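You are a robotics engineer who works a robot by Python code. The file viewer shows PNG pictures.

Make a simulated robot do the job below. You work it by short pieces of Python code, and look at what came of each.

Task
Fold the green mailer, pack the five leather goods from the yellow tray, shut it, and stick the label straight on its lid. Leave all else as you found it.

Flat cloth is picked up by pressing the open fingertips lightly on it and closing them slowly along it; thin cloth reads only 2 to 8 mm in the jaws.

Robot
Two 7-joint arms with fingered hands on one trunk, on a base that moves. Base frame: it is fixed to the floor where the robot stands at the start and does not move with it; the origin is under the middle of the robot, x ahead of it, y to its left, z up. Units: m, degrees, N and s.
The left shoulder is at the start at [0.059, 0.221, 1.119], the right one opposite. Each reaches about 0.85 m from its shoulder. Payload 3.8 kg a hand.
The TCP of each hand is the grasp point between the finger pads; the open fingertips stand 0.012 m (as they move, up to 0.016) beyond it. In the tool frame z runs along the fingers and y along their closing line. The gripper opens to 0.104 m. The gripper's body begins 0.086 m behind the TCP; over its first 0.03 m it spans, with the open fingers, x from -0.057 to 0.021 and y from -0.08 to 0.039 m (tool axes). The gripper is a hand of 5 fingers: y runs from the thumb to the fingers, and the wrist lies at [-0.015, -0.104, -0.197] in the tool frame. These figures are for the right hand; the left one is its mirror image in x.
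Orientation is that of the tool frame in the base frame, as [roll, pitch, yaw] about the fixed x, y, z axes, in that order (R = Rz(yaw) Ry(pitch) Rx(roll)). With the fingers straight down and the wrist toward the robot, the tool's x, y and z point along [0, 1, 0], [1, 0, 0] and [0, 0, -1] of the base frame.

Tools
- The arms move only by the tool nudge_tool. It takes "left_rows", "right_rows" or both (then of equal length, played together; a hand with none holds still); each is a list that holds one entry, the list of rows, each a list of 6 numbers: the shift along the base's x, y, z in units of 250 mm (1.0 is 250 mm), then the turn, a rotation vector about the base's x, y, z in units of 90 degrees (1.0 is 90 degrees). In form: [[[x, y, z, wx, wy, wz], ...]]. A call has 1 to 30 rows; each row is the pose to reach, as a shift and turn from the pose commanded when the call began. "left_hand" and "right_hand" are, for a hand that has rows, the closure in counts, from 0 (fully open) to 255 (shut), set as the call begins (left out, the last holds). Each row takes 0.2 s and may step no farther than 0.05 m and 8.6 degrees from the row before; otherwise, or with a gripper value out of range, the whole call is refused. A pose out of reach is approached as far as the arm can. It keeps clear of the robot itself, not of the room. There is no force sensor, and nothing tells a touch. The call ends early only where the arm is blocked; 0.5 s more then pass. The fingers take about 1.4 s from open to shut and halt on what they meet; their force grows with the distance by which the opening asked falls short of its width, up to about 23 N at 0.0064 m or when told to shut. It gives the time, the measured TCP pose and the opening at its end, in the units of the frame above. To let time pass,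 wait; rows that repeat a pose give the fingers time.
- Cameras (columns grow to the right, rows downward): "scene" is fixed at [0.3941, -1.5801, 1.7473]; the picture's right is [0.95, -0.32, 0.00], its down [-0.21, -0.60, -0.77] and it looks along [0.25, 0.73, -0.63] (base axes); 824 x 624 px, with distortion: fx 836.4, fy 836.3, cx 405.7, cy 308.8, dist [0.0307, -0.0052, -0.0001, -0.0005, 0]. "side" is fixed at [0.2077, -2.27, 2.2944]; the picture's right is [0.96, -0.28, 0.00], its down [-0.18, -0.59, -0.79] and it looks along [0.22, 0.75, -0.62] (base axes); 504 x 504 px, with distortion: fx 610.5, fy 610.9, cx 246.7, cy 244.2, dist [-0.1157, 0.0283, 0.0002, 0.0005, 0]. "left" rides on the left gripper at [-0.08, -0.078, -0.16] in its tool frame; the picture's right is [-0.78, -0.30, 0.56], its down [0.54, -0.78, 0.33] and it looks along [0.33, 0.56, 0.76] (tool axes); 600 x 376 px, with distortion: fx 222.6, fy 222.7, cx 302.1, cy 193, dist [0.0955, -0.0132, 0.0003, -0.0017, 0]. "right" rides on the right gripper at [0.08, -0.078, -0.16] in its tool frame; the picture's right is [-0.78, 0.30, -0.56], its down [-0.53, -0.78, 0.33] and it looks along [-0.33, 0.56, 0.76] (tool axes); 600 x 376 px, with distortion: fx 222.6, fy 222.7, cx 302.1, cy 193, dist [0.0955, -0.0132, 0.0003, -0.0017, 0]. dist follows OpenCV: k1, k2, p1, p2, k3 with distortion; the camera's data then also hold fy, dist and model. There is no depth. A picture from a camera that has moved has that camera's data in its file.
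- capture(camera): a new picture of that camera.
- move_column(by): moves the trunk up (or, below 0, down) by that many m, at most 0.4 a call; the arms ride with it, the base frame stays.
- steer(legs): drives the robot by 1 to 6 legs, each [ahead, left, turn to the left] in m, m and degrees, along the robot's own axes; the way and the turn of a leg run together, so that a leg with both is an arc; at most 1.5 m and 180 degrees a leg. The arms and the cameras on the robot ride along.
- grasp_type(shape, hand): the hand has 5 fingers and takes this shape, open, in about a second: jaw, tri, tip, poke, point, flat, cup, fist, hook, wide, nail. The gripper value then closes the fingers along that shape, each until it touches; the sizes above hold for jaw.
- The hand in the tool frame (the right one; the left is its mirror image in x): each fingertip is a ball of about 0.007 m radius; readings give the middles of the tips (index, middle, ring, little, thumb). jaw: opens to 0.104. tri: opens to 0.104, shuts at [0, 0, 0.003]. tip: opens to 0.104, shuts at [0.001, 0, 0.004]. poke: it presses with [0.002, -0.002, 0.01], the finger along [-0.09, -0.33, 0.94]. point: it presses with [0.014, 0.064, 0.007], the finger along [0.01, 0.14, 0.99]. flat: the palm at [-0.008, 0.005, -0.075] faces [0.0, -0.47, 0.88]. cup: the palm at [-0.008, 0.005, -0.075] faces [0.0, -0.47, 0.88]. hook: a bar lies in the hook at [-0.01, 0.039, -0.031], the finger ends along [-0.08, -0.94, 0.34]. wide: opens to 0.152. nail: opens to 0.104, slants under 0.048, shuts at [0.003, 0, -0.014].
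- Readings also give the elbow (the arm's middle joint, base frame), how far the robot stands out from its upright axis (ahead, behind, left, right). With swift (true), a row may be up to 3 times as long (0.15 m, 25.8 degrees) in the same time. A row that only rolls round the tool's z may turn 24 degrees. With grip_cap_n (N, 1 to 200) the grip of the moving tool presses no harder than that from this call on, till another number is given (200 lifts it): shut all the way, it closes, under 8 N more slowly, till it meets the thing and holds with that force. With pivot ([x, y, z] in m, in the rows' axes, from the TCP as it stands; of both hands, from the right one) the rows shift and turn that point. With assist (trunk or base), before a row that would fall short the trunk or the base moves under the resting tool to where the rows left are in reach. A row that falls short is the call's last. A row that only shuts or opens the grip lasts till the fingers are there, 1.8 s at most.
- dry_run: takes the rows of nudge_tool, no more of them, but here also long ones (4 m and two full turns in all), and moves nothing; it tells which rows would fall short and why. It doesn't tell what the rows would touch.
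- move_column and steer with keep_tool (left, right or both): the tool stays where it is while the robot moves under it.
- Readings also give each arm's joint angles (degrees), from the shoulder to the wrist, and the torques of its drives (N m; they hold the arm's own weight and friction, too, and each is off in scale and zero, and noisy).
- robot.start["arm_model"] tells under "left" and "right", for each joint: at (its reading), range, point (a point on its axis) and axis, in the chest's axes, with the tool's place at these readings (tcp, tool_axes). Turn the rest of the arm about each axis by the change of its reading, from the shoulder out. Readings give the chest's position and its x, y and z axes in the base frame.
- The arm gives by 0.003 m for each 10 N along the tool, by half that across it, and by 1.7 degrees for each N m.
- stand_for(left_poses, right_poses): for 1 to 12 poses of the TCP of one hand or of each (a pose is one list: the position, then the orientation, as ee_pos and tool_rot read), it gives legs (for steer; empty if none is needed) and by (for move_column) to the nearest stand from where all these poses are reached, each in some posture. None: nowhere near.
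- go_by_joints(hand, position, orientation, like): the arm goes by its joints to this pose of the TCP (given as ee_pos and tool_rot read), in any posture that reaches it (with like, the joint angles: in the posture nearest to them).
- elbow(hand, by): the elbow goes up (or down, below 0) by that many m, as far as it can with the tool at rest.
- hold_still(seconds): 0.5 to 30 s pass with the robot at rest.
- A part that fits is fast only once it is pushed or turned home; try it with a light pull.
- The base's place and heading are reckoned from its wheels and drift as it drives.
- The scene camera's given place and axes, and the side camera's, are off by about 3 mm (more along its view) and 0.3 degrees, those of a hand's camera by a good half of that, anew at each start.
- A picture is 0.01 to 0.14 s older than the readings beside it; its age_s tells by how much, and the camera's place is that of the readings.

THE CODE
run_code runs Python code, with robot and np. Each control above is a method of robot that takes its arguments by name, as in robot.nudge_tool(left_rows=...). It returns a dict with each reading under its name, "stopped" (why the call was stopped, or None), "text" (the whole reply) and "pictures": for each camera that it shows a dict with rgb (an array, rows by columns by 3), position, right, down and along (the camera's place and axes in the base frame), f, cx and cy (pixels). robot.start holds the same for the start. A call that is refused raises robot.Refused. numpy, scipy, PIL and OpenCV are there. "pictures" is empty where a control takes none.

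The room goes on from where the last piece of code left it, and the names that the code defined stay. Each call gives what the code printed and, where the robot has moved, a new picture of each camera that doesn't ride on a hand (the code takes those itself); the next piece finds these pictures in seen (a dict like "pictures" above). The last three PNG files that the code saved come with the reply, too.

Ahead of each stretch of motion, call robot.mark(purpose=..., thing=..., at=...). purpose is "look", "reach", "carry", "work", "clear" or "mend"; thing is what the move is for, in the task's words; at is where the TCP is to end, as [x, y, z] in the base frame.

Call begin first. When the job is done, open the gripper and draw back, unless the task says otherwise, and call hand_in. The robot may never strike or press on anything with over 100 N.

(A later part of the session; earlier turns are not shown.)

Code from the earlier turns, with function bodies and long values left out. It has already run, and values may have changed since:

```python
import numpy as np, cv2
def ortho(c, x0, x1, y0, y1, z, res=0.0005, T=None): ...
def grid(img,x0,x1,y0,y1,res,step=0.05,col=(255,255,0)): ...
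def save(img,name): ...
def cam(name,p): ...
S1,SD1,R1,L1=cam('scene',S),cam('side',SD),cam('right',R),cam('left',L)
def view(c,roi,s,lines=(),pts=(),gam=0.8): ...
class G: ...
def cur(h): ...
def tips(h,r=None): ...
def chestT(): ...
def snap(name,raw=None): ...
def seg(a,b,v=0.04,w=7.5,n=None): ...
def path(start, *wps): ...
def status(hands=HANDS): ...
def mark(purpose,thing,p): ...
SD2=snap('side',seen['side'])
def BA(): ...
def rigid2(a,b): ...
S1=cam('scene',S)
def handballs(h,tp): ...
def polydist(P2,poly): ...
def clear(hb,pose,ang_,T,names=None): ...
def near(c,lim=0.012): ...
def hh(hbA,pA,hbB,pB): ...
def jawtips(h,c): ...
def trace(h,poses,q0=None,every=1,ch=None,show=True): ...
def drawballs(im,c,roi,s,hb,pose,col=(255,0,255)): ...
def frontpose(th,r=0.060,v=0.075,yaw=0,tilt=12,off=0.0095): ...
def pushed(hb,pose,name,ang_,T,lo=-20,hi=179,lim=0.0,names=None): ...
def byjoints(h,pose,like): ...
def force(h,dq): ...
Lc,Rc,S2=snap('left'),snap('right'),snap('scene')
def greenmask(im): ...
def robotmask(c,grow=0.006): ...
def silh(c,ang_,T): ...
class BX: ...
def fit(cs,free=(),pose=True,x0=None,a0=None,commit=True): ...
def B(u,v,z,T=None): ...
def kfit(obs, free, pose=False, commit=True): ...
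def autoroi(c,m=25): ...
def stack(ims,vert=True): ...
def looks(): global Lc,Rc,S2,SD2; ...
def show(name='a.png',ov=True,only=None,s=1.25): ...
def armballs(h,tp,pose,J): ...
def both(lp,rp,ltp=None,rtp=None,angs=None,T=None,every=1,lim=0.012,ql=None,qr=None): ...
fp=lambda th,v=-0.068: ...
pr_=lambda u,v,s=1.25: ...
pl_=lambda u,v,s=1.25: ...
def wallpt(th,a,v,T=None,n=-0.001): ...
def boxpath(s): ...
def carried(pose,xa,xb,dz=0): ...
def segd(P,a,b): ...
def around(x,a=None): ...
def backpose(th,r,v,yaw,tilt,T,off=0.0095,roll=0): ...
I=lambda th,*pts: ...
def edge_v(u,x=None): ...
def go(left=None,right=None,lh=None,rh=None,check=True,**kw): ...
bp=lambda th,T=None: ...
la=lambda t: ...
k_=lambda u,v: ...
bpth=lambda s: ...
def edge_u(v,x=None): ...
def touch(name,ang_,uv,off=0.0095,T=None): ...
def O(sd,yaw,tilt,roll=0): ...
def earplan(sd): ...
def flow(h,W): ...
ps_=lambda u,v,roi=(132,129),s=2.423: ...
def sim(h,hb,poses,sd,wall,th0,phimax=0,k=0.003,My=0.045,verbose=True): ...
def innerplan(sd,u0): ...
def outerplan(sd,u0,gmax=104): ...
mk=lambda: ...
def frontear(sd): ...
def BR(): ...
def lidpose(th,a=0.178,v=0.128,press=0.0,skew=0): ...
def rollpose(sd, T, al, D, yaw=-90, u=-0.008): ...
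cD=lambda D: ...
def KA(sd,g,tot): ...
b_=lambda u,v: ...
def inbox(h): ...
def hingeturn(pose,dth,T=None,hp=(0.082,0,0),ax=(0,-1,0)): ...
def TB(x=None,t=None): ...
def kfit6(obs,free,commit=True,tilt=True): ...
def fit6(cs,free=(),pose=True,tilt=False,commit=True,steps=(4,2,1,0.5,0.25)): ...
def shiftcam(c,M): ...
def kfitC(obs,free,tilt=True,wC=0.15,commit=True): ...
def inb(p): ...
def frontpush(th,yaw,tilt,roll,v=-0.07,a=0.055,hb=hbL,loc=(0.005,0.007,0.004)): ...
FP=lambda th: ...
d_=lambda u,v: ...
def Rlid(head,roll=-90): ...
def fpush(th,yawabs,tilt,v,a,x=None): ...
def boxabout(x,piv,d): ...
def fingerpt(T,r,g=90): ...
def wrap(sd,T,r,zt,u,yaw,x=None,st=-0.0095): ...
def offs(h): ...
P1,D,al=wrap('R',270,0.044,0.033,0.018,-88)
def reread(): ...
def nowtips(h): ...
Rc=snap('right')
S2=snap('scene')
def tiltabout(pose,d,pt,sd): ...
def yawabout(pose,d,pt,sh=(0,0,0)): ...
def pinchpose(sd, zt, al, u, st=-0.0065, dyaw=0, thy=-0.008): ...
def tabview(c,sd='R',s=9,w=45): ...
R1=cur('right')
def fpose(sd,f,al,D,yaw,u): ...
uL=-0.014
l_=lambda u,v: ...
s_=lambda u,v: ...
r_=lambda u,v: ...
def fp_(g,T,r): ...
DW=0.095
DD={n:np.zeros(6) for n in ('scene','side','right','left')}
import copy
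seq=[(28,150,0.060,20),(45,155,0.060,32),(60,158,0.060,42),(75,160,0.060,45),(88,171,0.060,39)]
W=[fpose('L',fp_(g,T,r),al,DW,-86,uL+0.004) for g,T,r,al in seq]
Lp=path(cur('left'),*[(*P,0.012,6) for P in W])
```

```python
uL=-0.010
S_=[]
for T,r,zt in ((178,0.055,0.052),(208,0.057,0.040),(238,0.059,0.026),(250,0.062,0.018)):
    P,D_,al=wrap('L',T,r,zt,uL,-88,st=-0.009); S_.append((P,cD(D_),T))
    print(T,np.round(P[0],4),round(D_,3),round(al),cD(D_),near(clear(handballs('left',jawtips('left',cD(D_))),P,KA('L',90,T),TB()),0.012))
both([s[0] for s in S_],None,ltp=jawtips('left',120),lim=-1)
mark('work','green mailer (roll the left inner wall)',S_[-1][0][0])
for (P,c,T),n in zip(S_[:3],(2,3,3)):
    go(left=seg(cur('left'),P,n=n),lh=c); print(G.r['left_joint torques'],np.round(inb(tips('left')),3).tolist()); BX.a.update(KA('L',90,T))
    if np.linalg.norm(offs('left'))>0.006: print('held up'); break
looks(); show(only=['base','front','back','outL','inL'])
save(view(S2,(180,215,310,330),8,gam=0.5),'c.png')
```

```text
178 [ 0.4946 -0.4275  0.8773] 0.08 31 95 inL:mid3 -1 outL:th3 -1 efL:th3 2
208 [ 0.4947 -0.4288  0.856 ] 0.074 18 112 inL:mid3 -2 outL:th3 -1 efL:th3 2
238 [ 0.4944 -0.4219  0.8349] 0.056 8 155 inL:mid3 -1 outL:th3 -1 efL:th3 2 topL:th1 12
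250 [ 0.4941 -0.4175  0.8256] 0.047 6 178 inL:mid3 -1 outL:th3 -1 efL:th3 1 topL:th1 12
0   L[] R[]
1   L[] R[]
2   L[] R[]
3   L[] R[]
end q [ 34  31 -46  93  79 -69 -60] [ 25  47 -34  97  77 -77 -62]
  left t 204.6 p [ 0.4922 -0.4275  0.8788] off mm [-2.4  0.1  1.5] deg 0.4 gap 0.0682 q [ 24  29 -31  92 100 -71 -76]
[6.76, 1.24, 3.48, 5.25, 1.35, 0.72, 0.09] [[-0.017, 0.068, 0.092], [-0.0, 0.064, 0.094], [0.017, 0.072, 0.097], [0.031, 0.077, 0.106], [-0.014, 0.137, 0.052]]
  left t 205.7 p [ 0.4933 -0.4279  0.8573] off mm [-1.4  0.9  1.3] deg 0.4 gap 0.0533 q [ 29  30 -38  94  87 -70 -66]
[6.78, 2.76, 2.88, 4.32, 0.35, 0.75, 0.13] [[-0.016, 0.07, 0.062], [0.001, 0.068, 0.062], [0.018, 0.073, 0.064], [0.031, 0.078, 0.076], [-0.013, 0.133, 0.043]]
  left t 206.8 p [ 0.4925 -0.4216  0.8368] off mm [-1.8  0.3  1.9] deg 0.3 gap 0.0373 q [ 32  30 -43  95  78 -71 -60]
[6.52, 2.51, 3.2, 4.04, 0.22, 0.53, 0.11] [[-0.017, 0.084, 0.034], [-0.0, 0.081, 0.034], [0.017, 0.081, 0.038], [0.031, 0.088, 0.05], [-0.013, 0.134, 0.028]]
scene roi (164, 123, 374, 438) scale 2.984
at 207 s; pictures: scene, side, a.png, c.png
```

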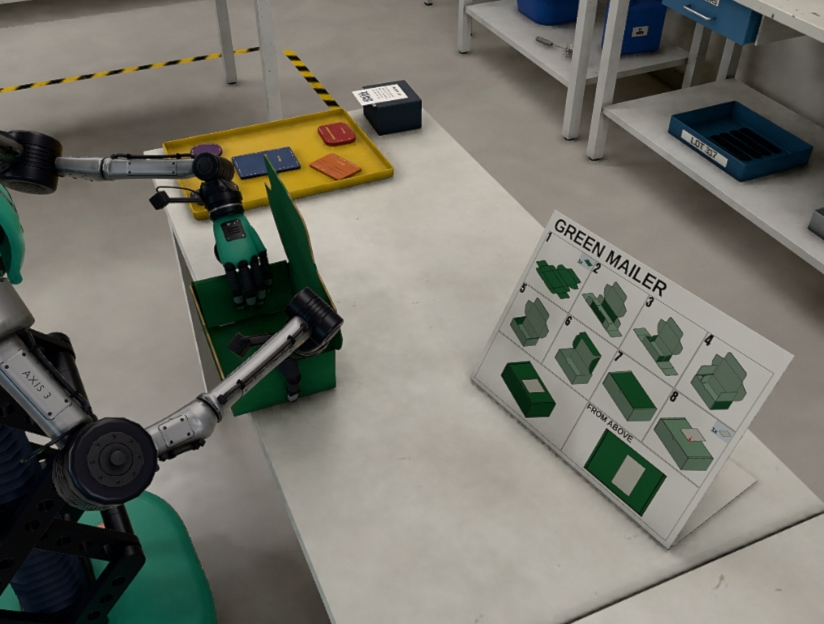

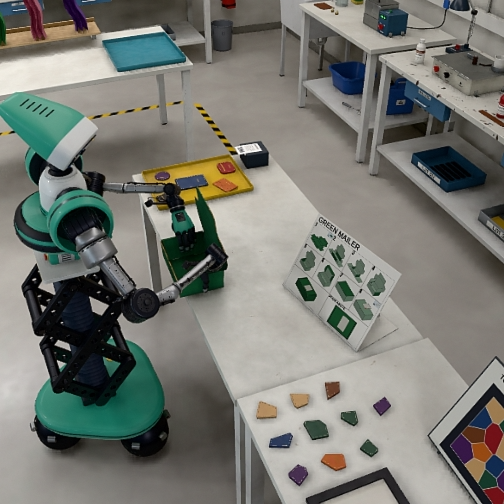

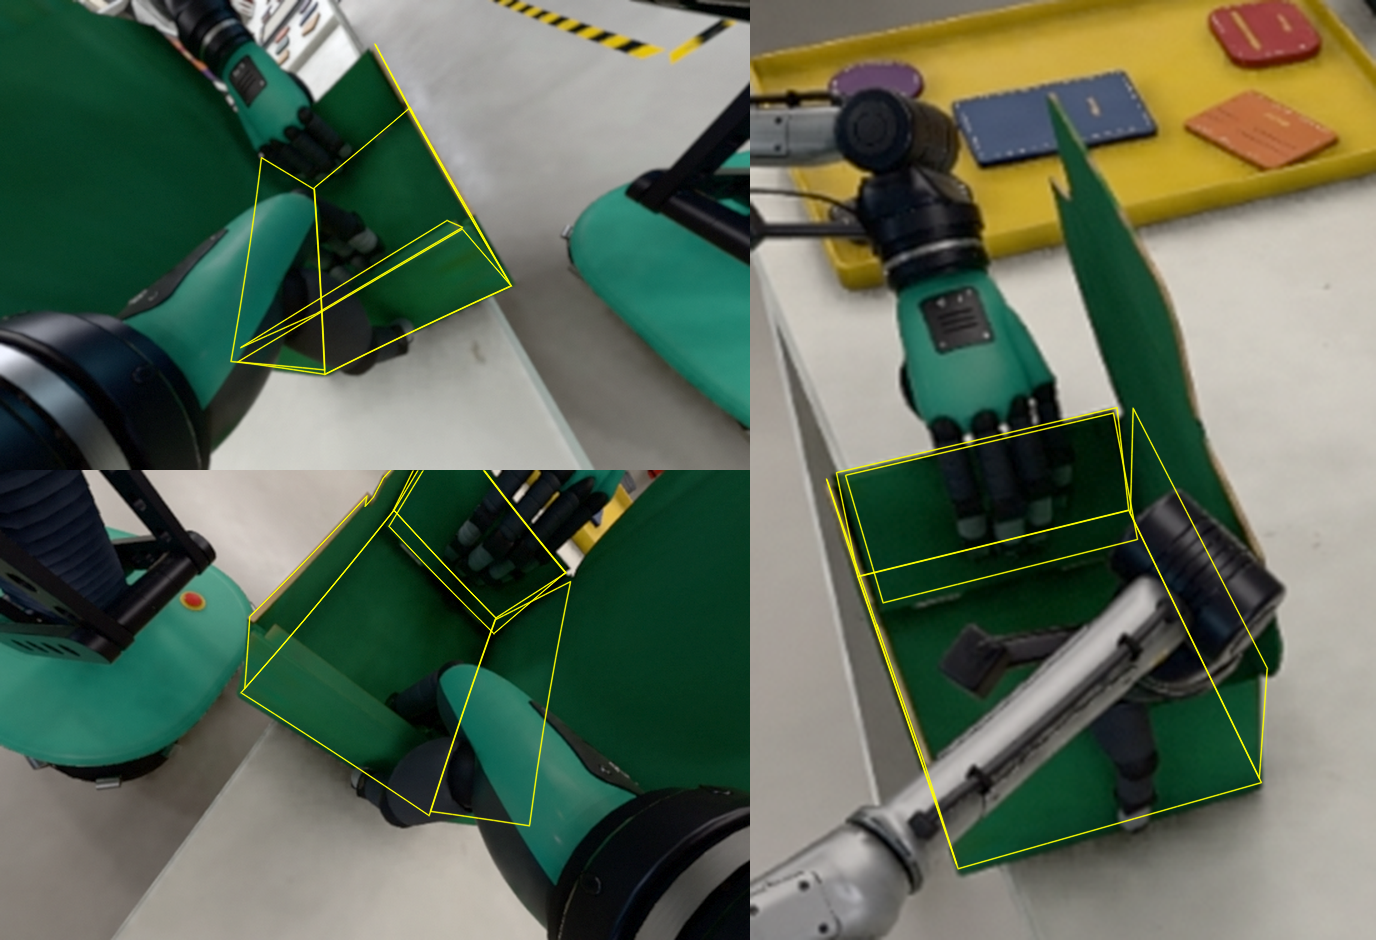

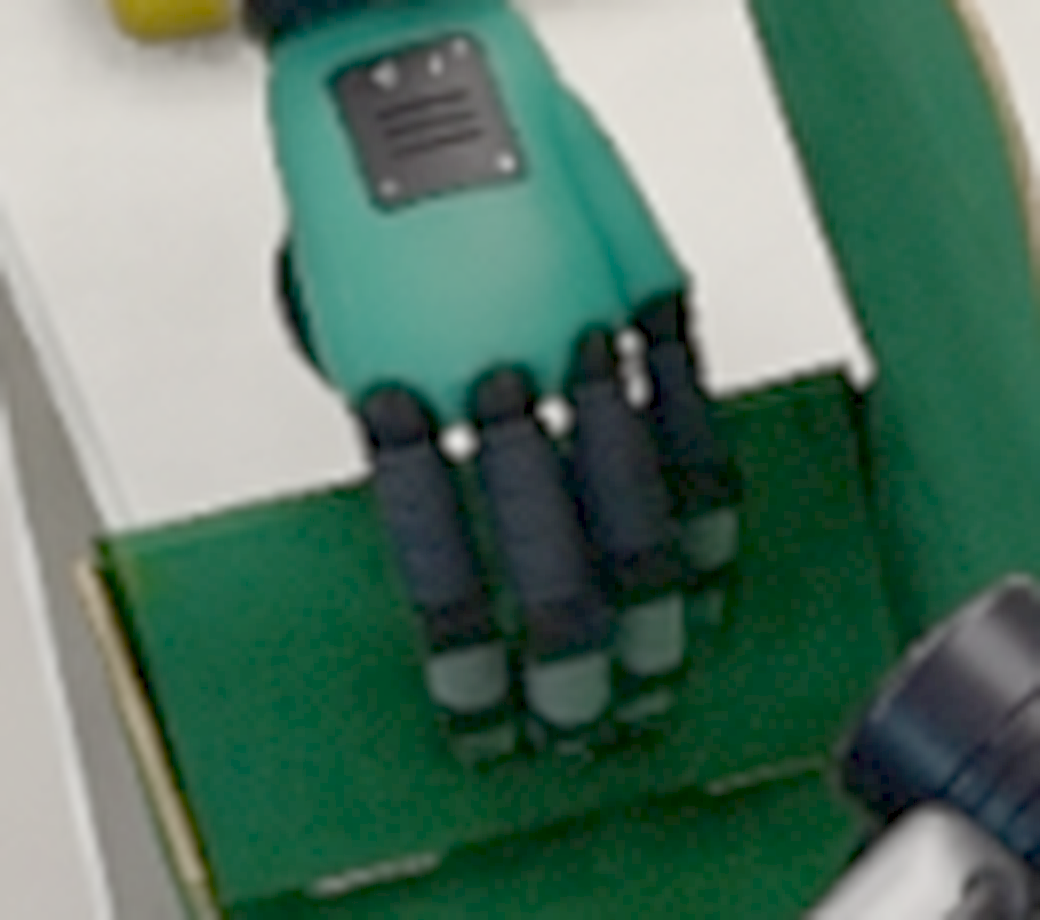

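```python
A1=pinchpose('L',0.0145,-1,uL,st=-0.007,dyaw=-1); A2=pinchpose('L',0.0155,12,uL,st=-0.007,dyaw=-1)
A0=(A1[0]+BR()@[0,-0.006,0],A1[1])
for P,c,T in ((A0,175,250),(A2,235,270)):
    print(np.round(P[0],4),near(clear(handballs('left',jawtips('left',c)),P,KA('L',90,T),TB()),0.012),np.round(inb(jawtips('left',c)@P[1].T+P[0]),3).tolist())
mark('work','green mailer (press the left inner wall home)',A2[0])
go(left=seg(cur('left'),A0,n=3),lh=180)
print(G.r['left_joint torques'],G.r['left_fingertips'])
go(left=seg(A0,A1,n=2)+seg(A1,A2,n=8)+[A2]*2,lh=255)
print(G.r['left_joint torques'],G.r['left_fingertips'],G.r['right_joint torques']); status()
looks(); BX.a.update(KA('L',90,270)); show(only=['base','front','back','outL','inL'])
save(stack([view(S2,(180,245,310,340),8,gam=0.5),view(Rc,(280,0,480,140),5,gam=0.45)]),'c.png')
```

```text
[ 0.4936 -0.4107  0.8184] inL:ring3 -7 base:mid3 5 table:mid3 7 outL:th3 7 efL:th3 9 topL:th1 10 [[-0.017, 0.096, 0.012], [0.0, 0.096, 0.012], [0.017, 0.094, 0.016], [0.032, 0.093, 0.03], [-0.01, 0.143, 0.014]]
[ 0.4933 -0.4041  0.8211] inL:lit3 -5 topL:lit1 -3 outL:th3 1 ebL:lit3 2 efL:idx3 2 table:th3 8 base:th3 9 [[-0.016, 0.114, 0.018], [0.001, 0.114, 0.018], [0.017, 0.113, 0.022], [0.032, 0.114, 0.034], [-0.01, 0.137, 0.014]]
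  left t 208.0 p [ 0.4928 -0.4148  0.823 ] off mm [-0.9 -4.   4.6] deg 0.0 gap 0.028 q [ 36  29 -48  93  72 -75 -58]
[5.12, 6.45, 2.91, 1.37, -1.51, -1.1, -0.06] [[-0.0064, 0.0211, 0.0045], [0.0111, 0.0221, 0.003], [0.0282, 0.0244, -0.0002], [0.0424, 0.0188, -0.0119], [0.0, -0.0203, 0.0013]]
  left t 210.9 p [ 0.4927 -0.4046  0.8212] off mm [-0.6 -0.5  0.1] deg 1.5 gap 0.0144 q [ 31  31 -41  89  84 -73 -70]
[8.46, 1.37, 5.37, 4.82, 1.37, 1.66, 0.34] [[-0.0063, 0.0142, 0.0035], [0.0098, 0.014, 0.0017], [0.0271, 0.0136, -0.0003], [0.0418, 0.0142, -0.012], [0.0, -0.0048, 0.001]] [6.09, 6.16, 5.03, 4.17, 0.12, -0.13, -0.01]
  left t 210.9 p [ 0.4927 -0.4046  0.8212] off mm [-0.6 -0.5  0.1] deg 1.5 gap 0.0144 q [ 31  31 -41  89  84 -73 -70]
  right t 210.9 p [ 0.5294 -0.6514  0.816 ] off mm [-0.2  3.   1.9] deg 0.7 gap 0.0085 q [ 22  43 -29  97  74 -80 -62]
scene roi (164, 123, 374, 438) scale 2.984
at 211 s; pictures: scene, side, a.png, c.png
```

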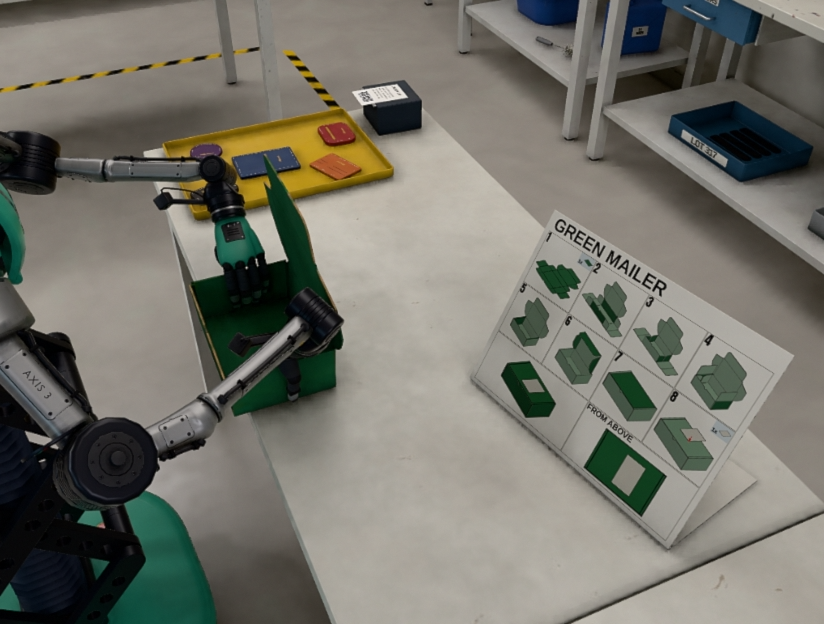

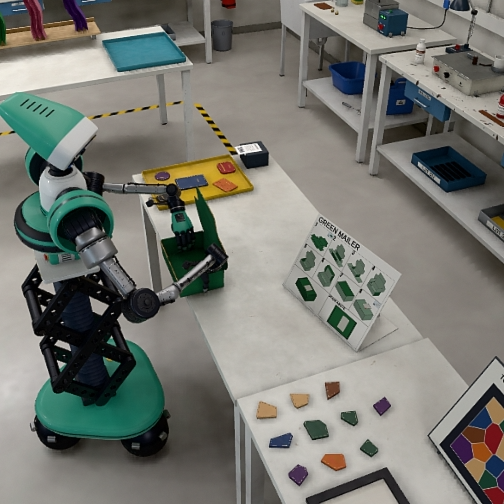

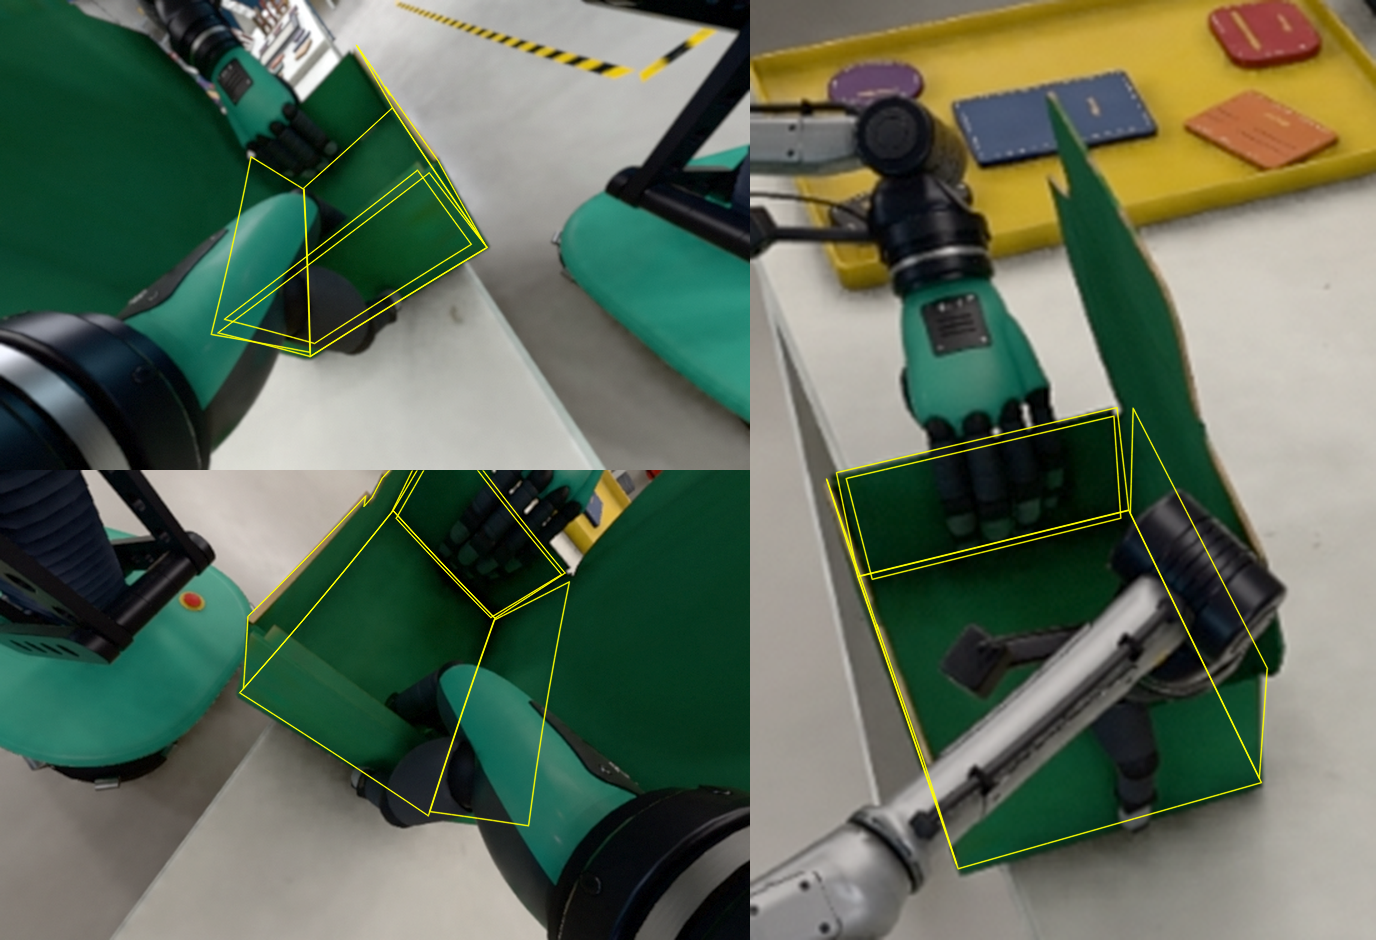

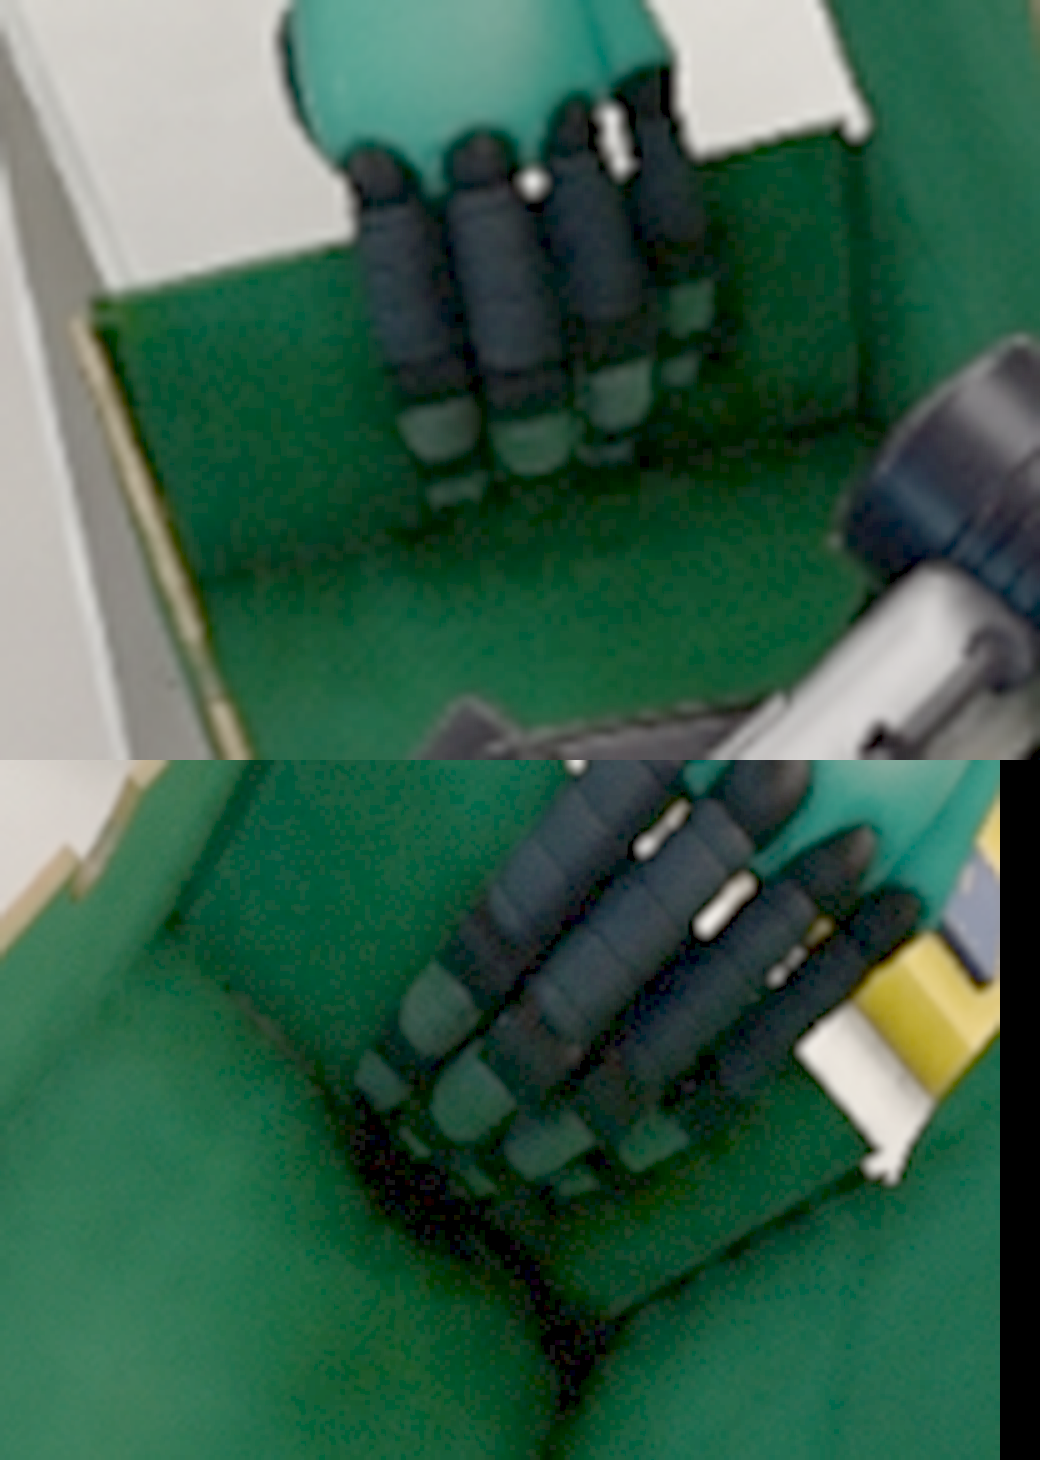

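```python
L1=cur('left'); th=tips('left')[4]
L3=tiltabout((L1[0]-[0,0,0.004],L1[1]),-17,th,'L')
print(np.round(inb(np.array(G.r['left_fingertips'])@L3[1].T+L3[0]),4).tolist())
mark('work','green mailer (press the left tabs home)',L3[0])
go(left=seg(L1,L3,n=5)+[L3],lh=255)
print(G.r['left_joint torques'],G.r['left_fingertips'])
looks(); Lold,Rold,Sold=Lc,Rc,S2
save(stack([view(S2,(180,245,310,340),8,gam=0.5),view(Rc,(280,0,480,140),5,gam=0.45)]),'c.png')
save(view(Lc,(200,30,400,230),5,gam=0.45),'b.png')
```

```text
[[-0.0167, 0.1127, 0.0093], [-0.0006, 0.1125, 0.0111], [0.0167, 0.1124, 0.013], [0.0315, 0.1105, 0.0245], [-0.0101, 0.1313, 0.0134]]
  left t 212.3 p [ 0.4917 -0.405   0.8188] off mm [-1.6 -1.7  2.8] deg 0.3 gap 0.0135 q [ 37  29 -49  93  69 -77 -56]
[6.08, 3.15, 2.74, 2.57, -0.24, 0.17, 0.13] [[-0.0063, 0.0142, 0.0035], [0.0109, 0.0138, 0.0015], [0.0286, 0.0124, -0.0017], [0.042, 0.011, -0.0129], [-0.001, -0.0042, 0.0009]]
at 212 s; pictures: scene, side, c.png, b.png
```

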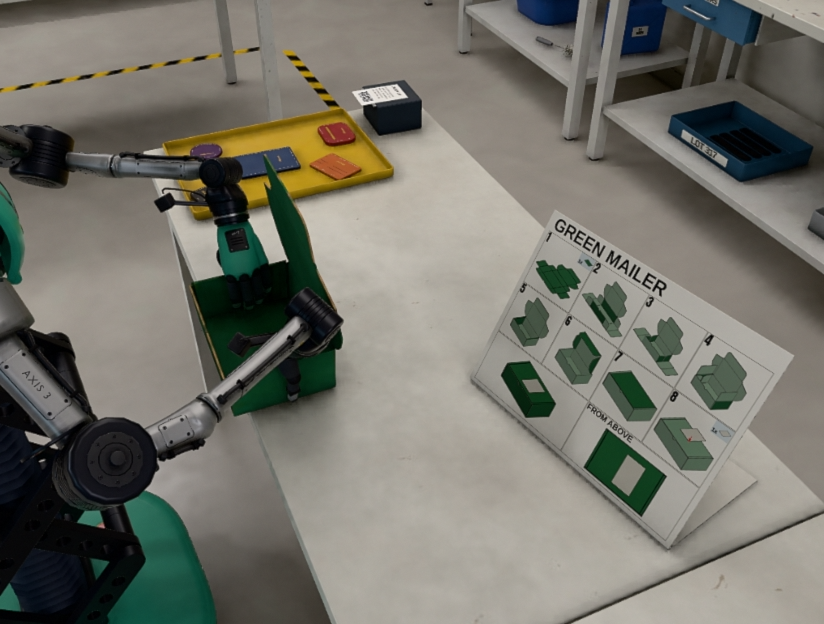

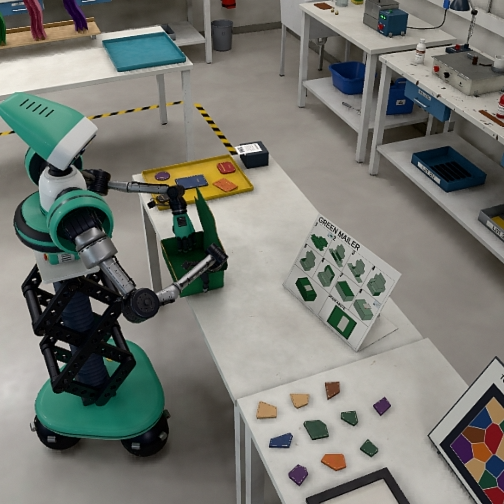

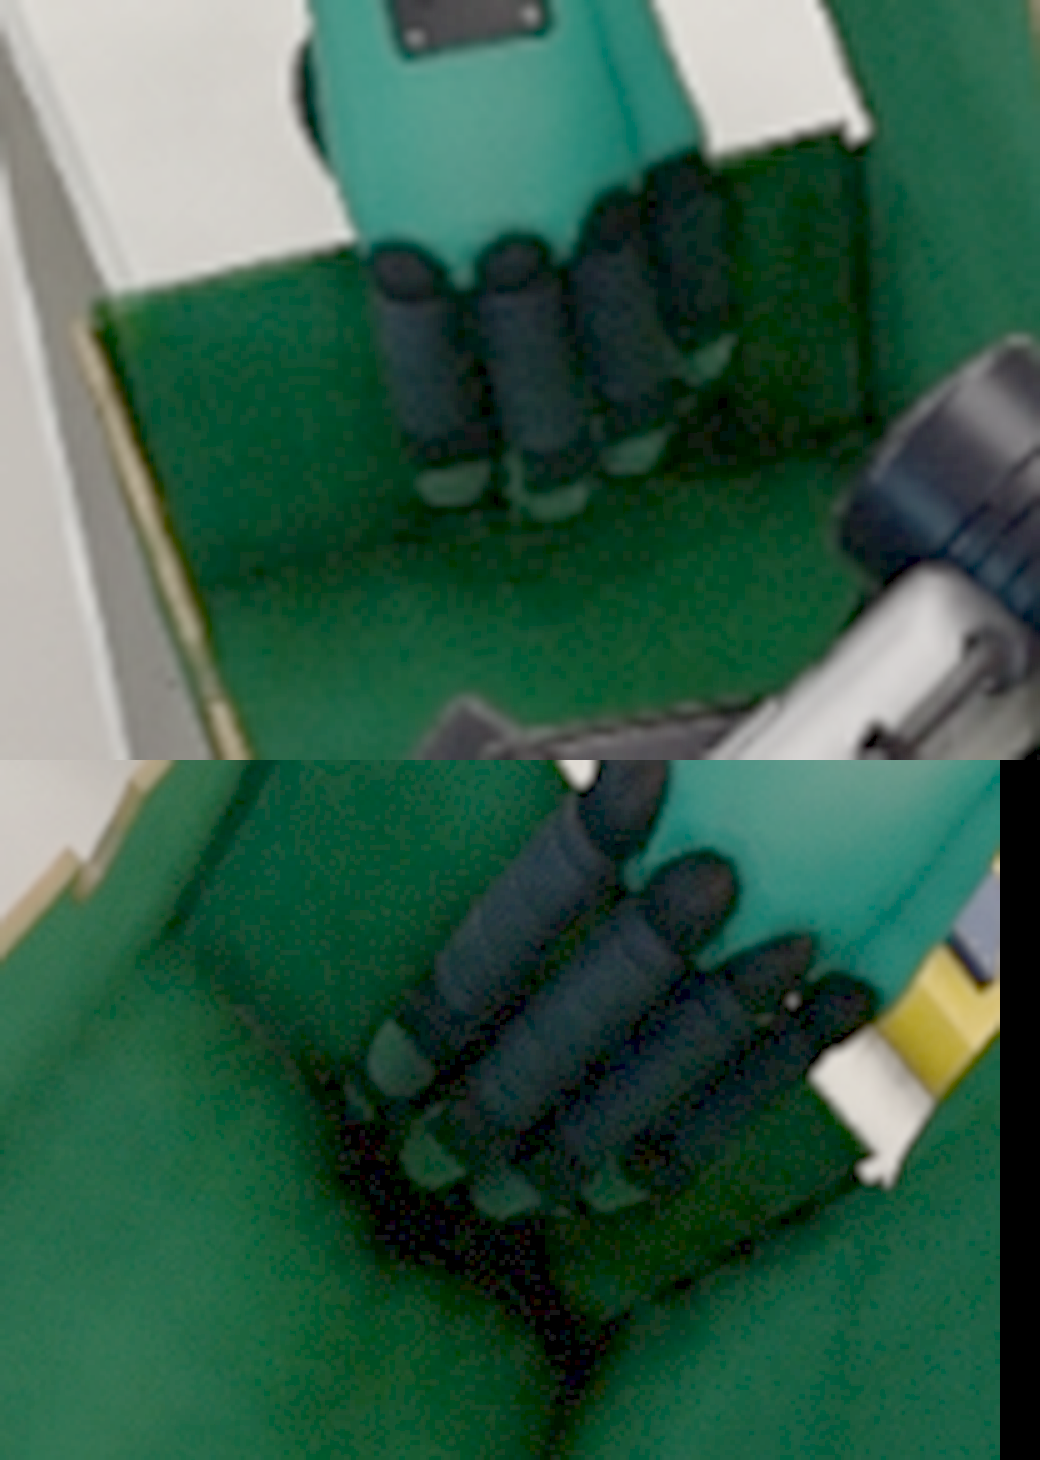

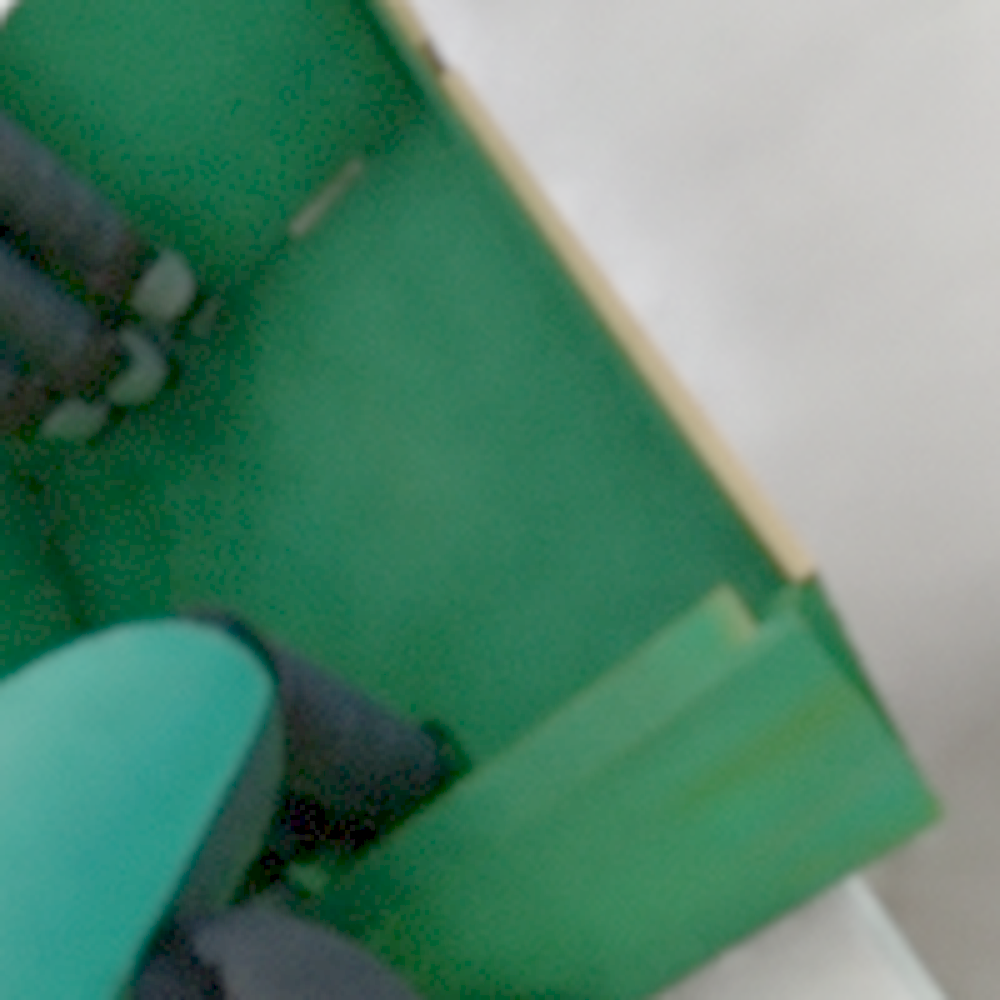

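```python
ex=(0.42,1.04,-0.14,0.28); res=0.0006
def enh2(im,g=0.8): return (255*(im/255.)**g).astype(np.uint8)
a=grid(enh2(ortho(S1,*ex,0.81,res)),*ex,res); b=grid(enh2(ortho(L1,*ex,0.81,res)),*ex,res) if isinstance(L1,dict) else None
print(type(L1),type(R1),type(SD1))
save(stack([a,grid(enh2(ortho(SD1,*ex,0.81,res)),*ex,res)],False),'a.png')
save(view(S1,(150,70,440,230),5,gam=0.7),'b.png')
```

```text
<class 'tuple'> <class 'tuple'> <class 'dict'>
at 212 s; pictures: a.png, b.png
```

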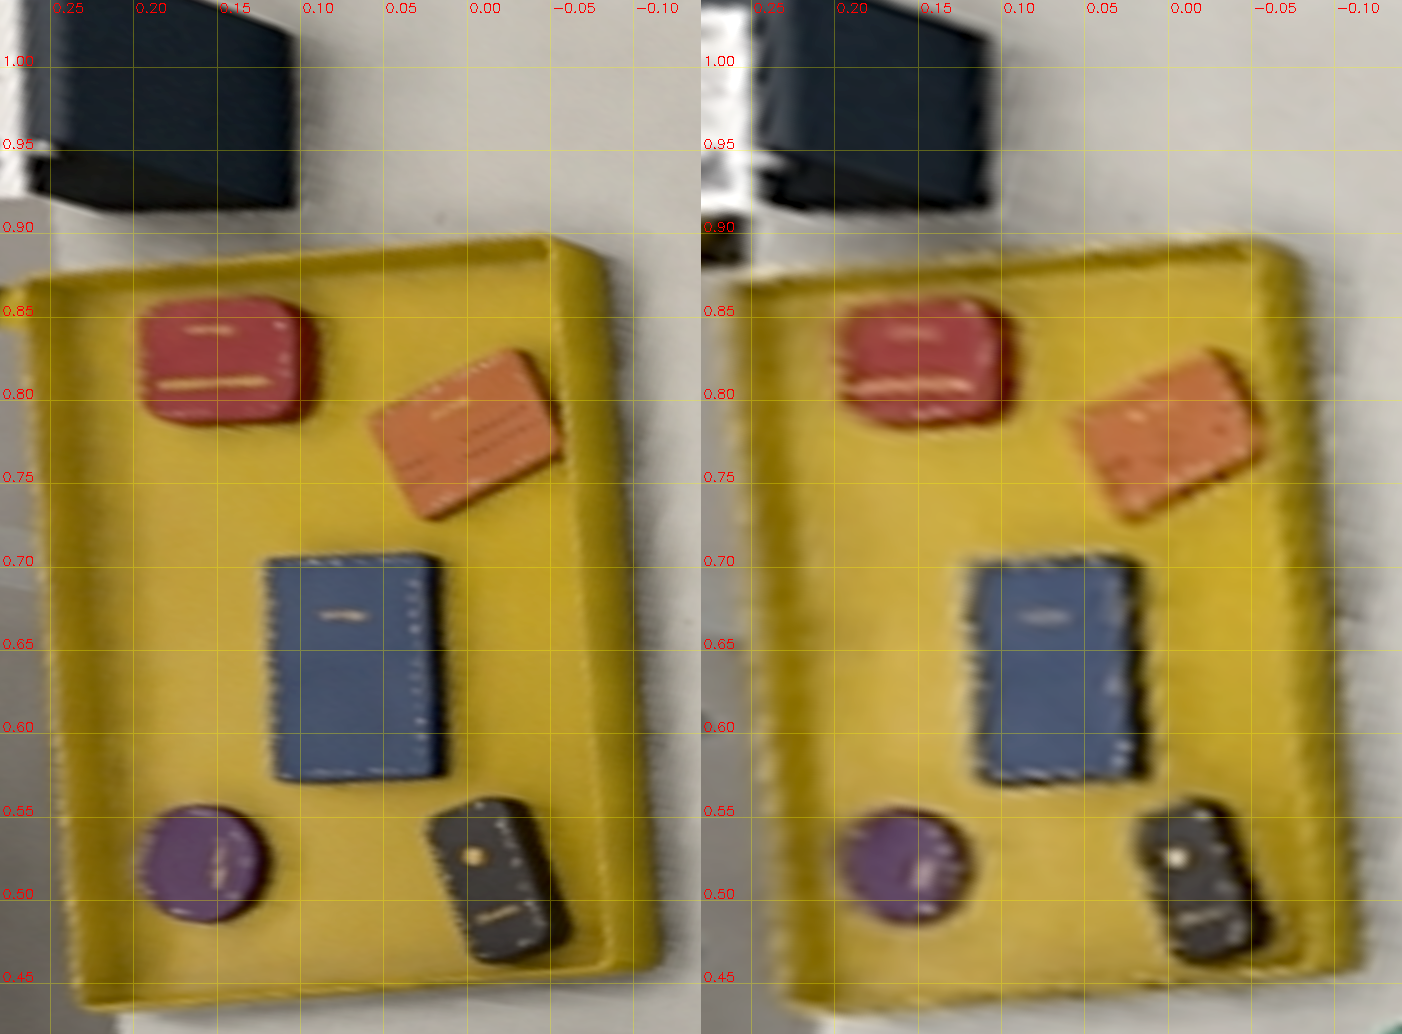

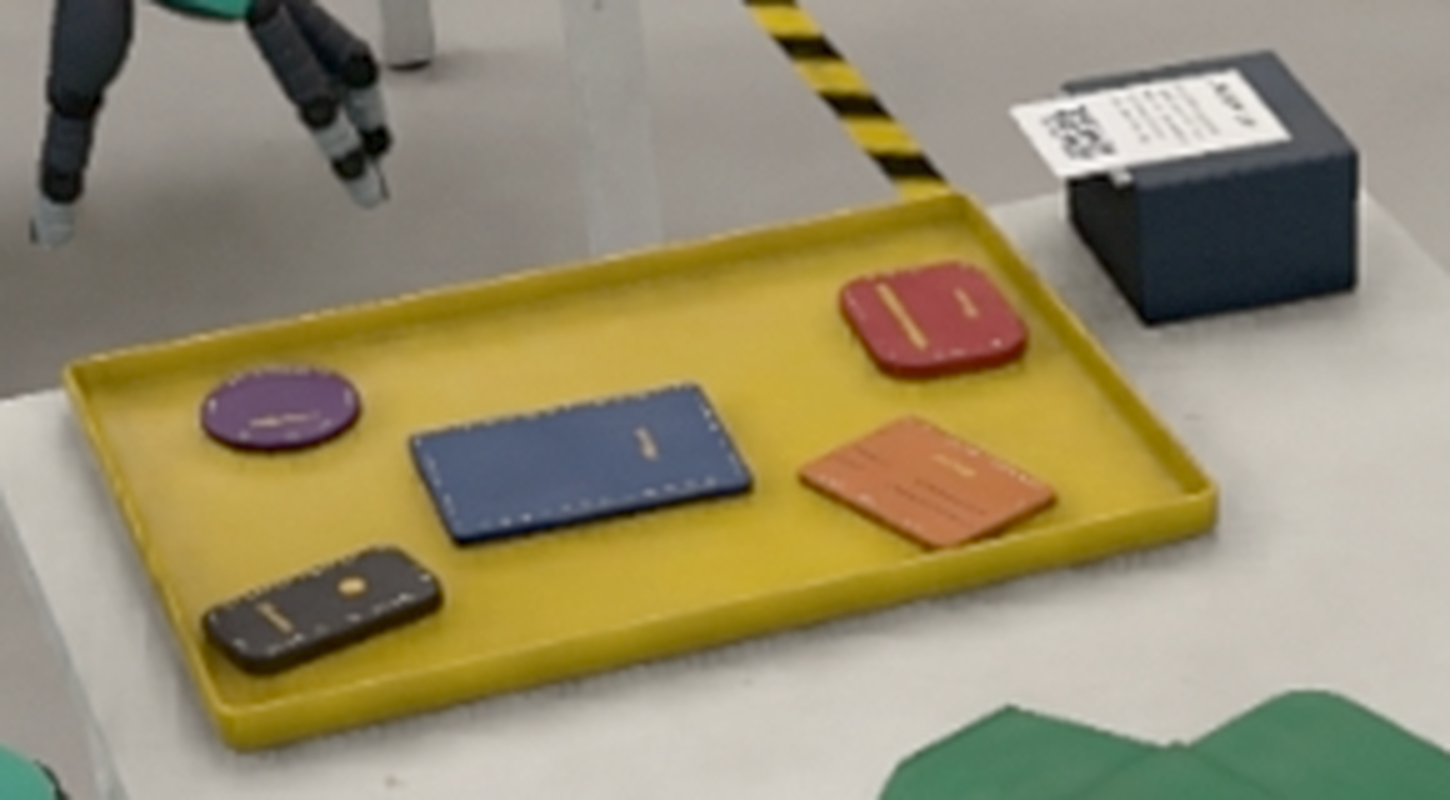

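```python
St={n:cam(n,robot.start['pictures'][n]) for n in ('scene','side','left','right')}
save(view(St['left'],(0,0,600,376),2.4,gam=0.7),'a.png')
print(St['left']['position'])
save(grid(enh2(ortho(St['left'],*ex,0.81,res)),*ex,res),'b.png')
```

```text
[ 0.4175 -0.1314  1.1769]
at 212 s; pictures: a.png, b.png
```

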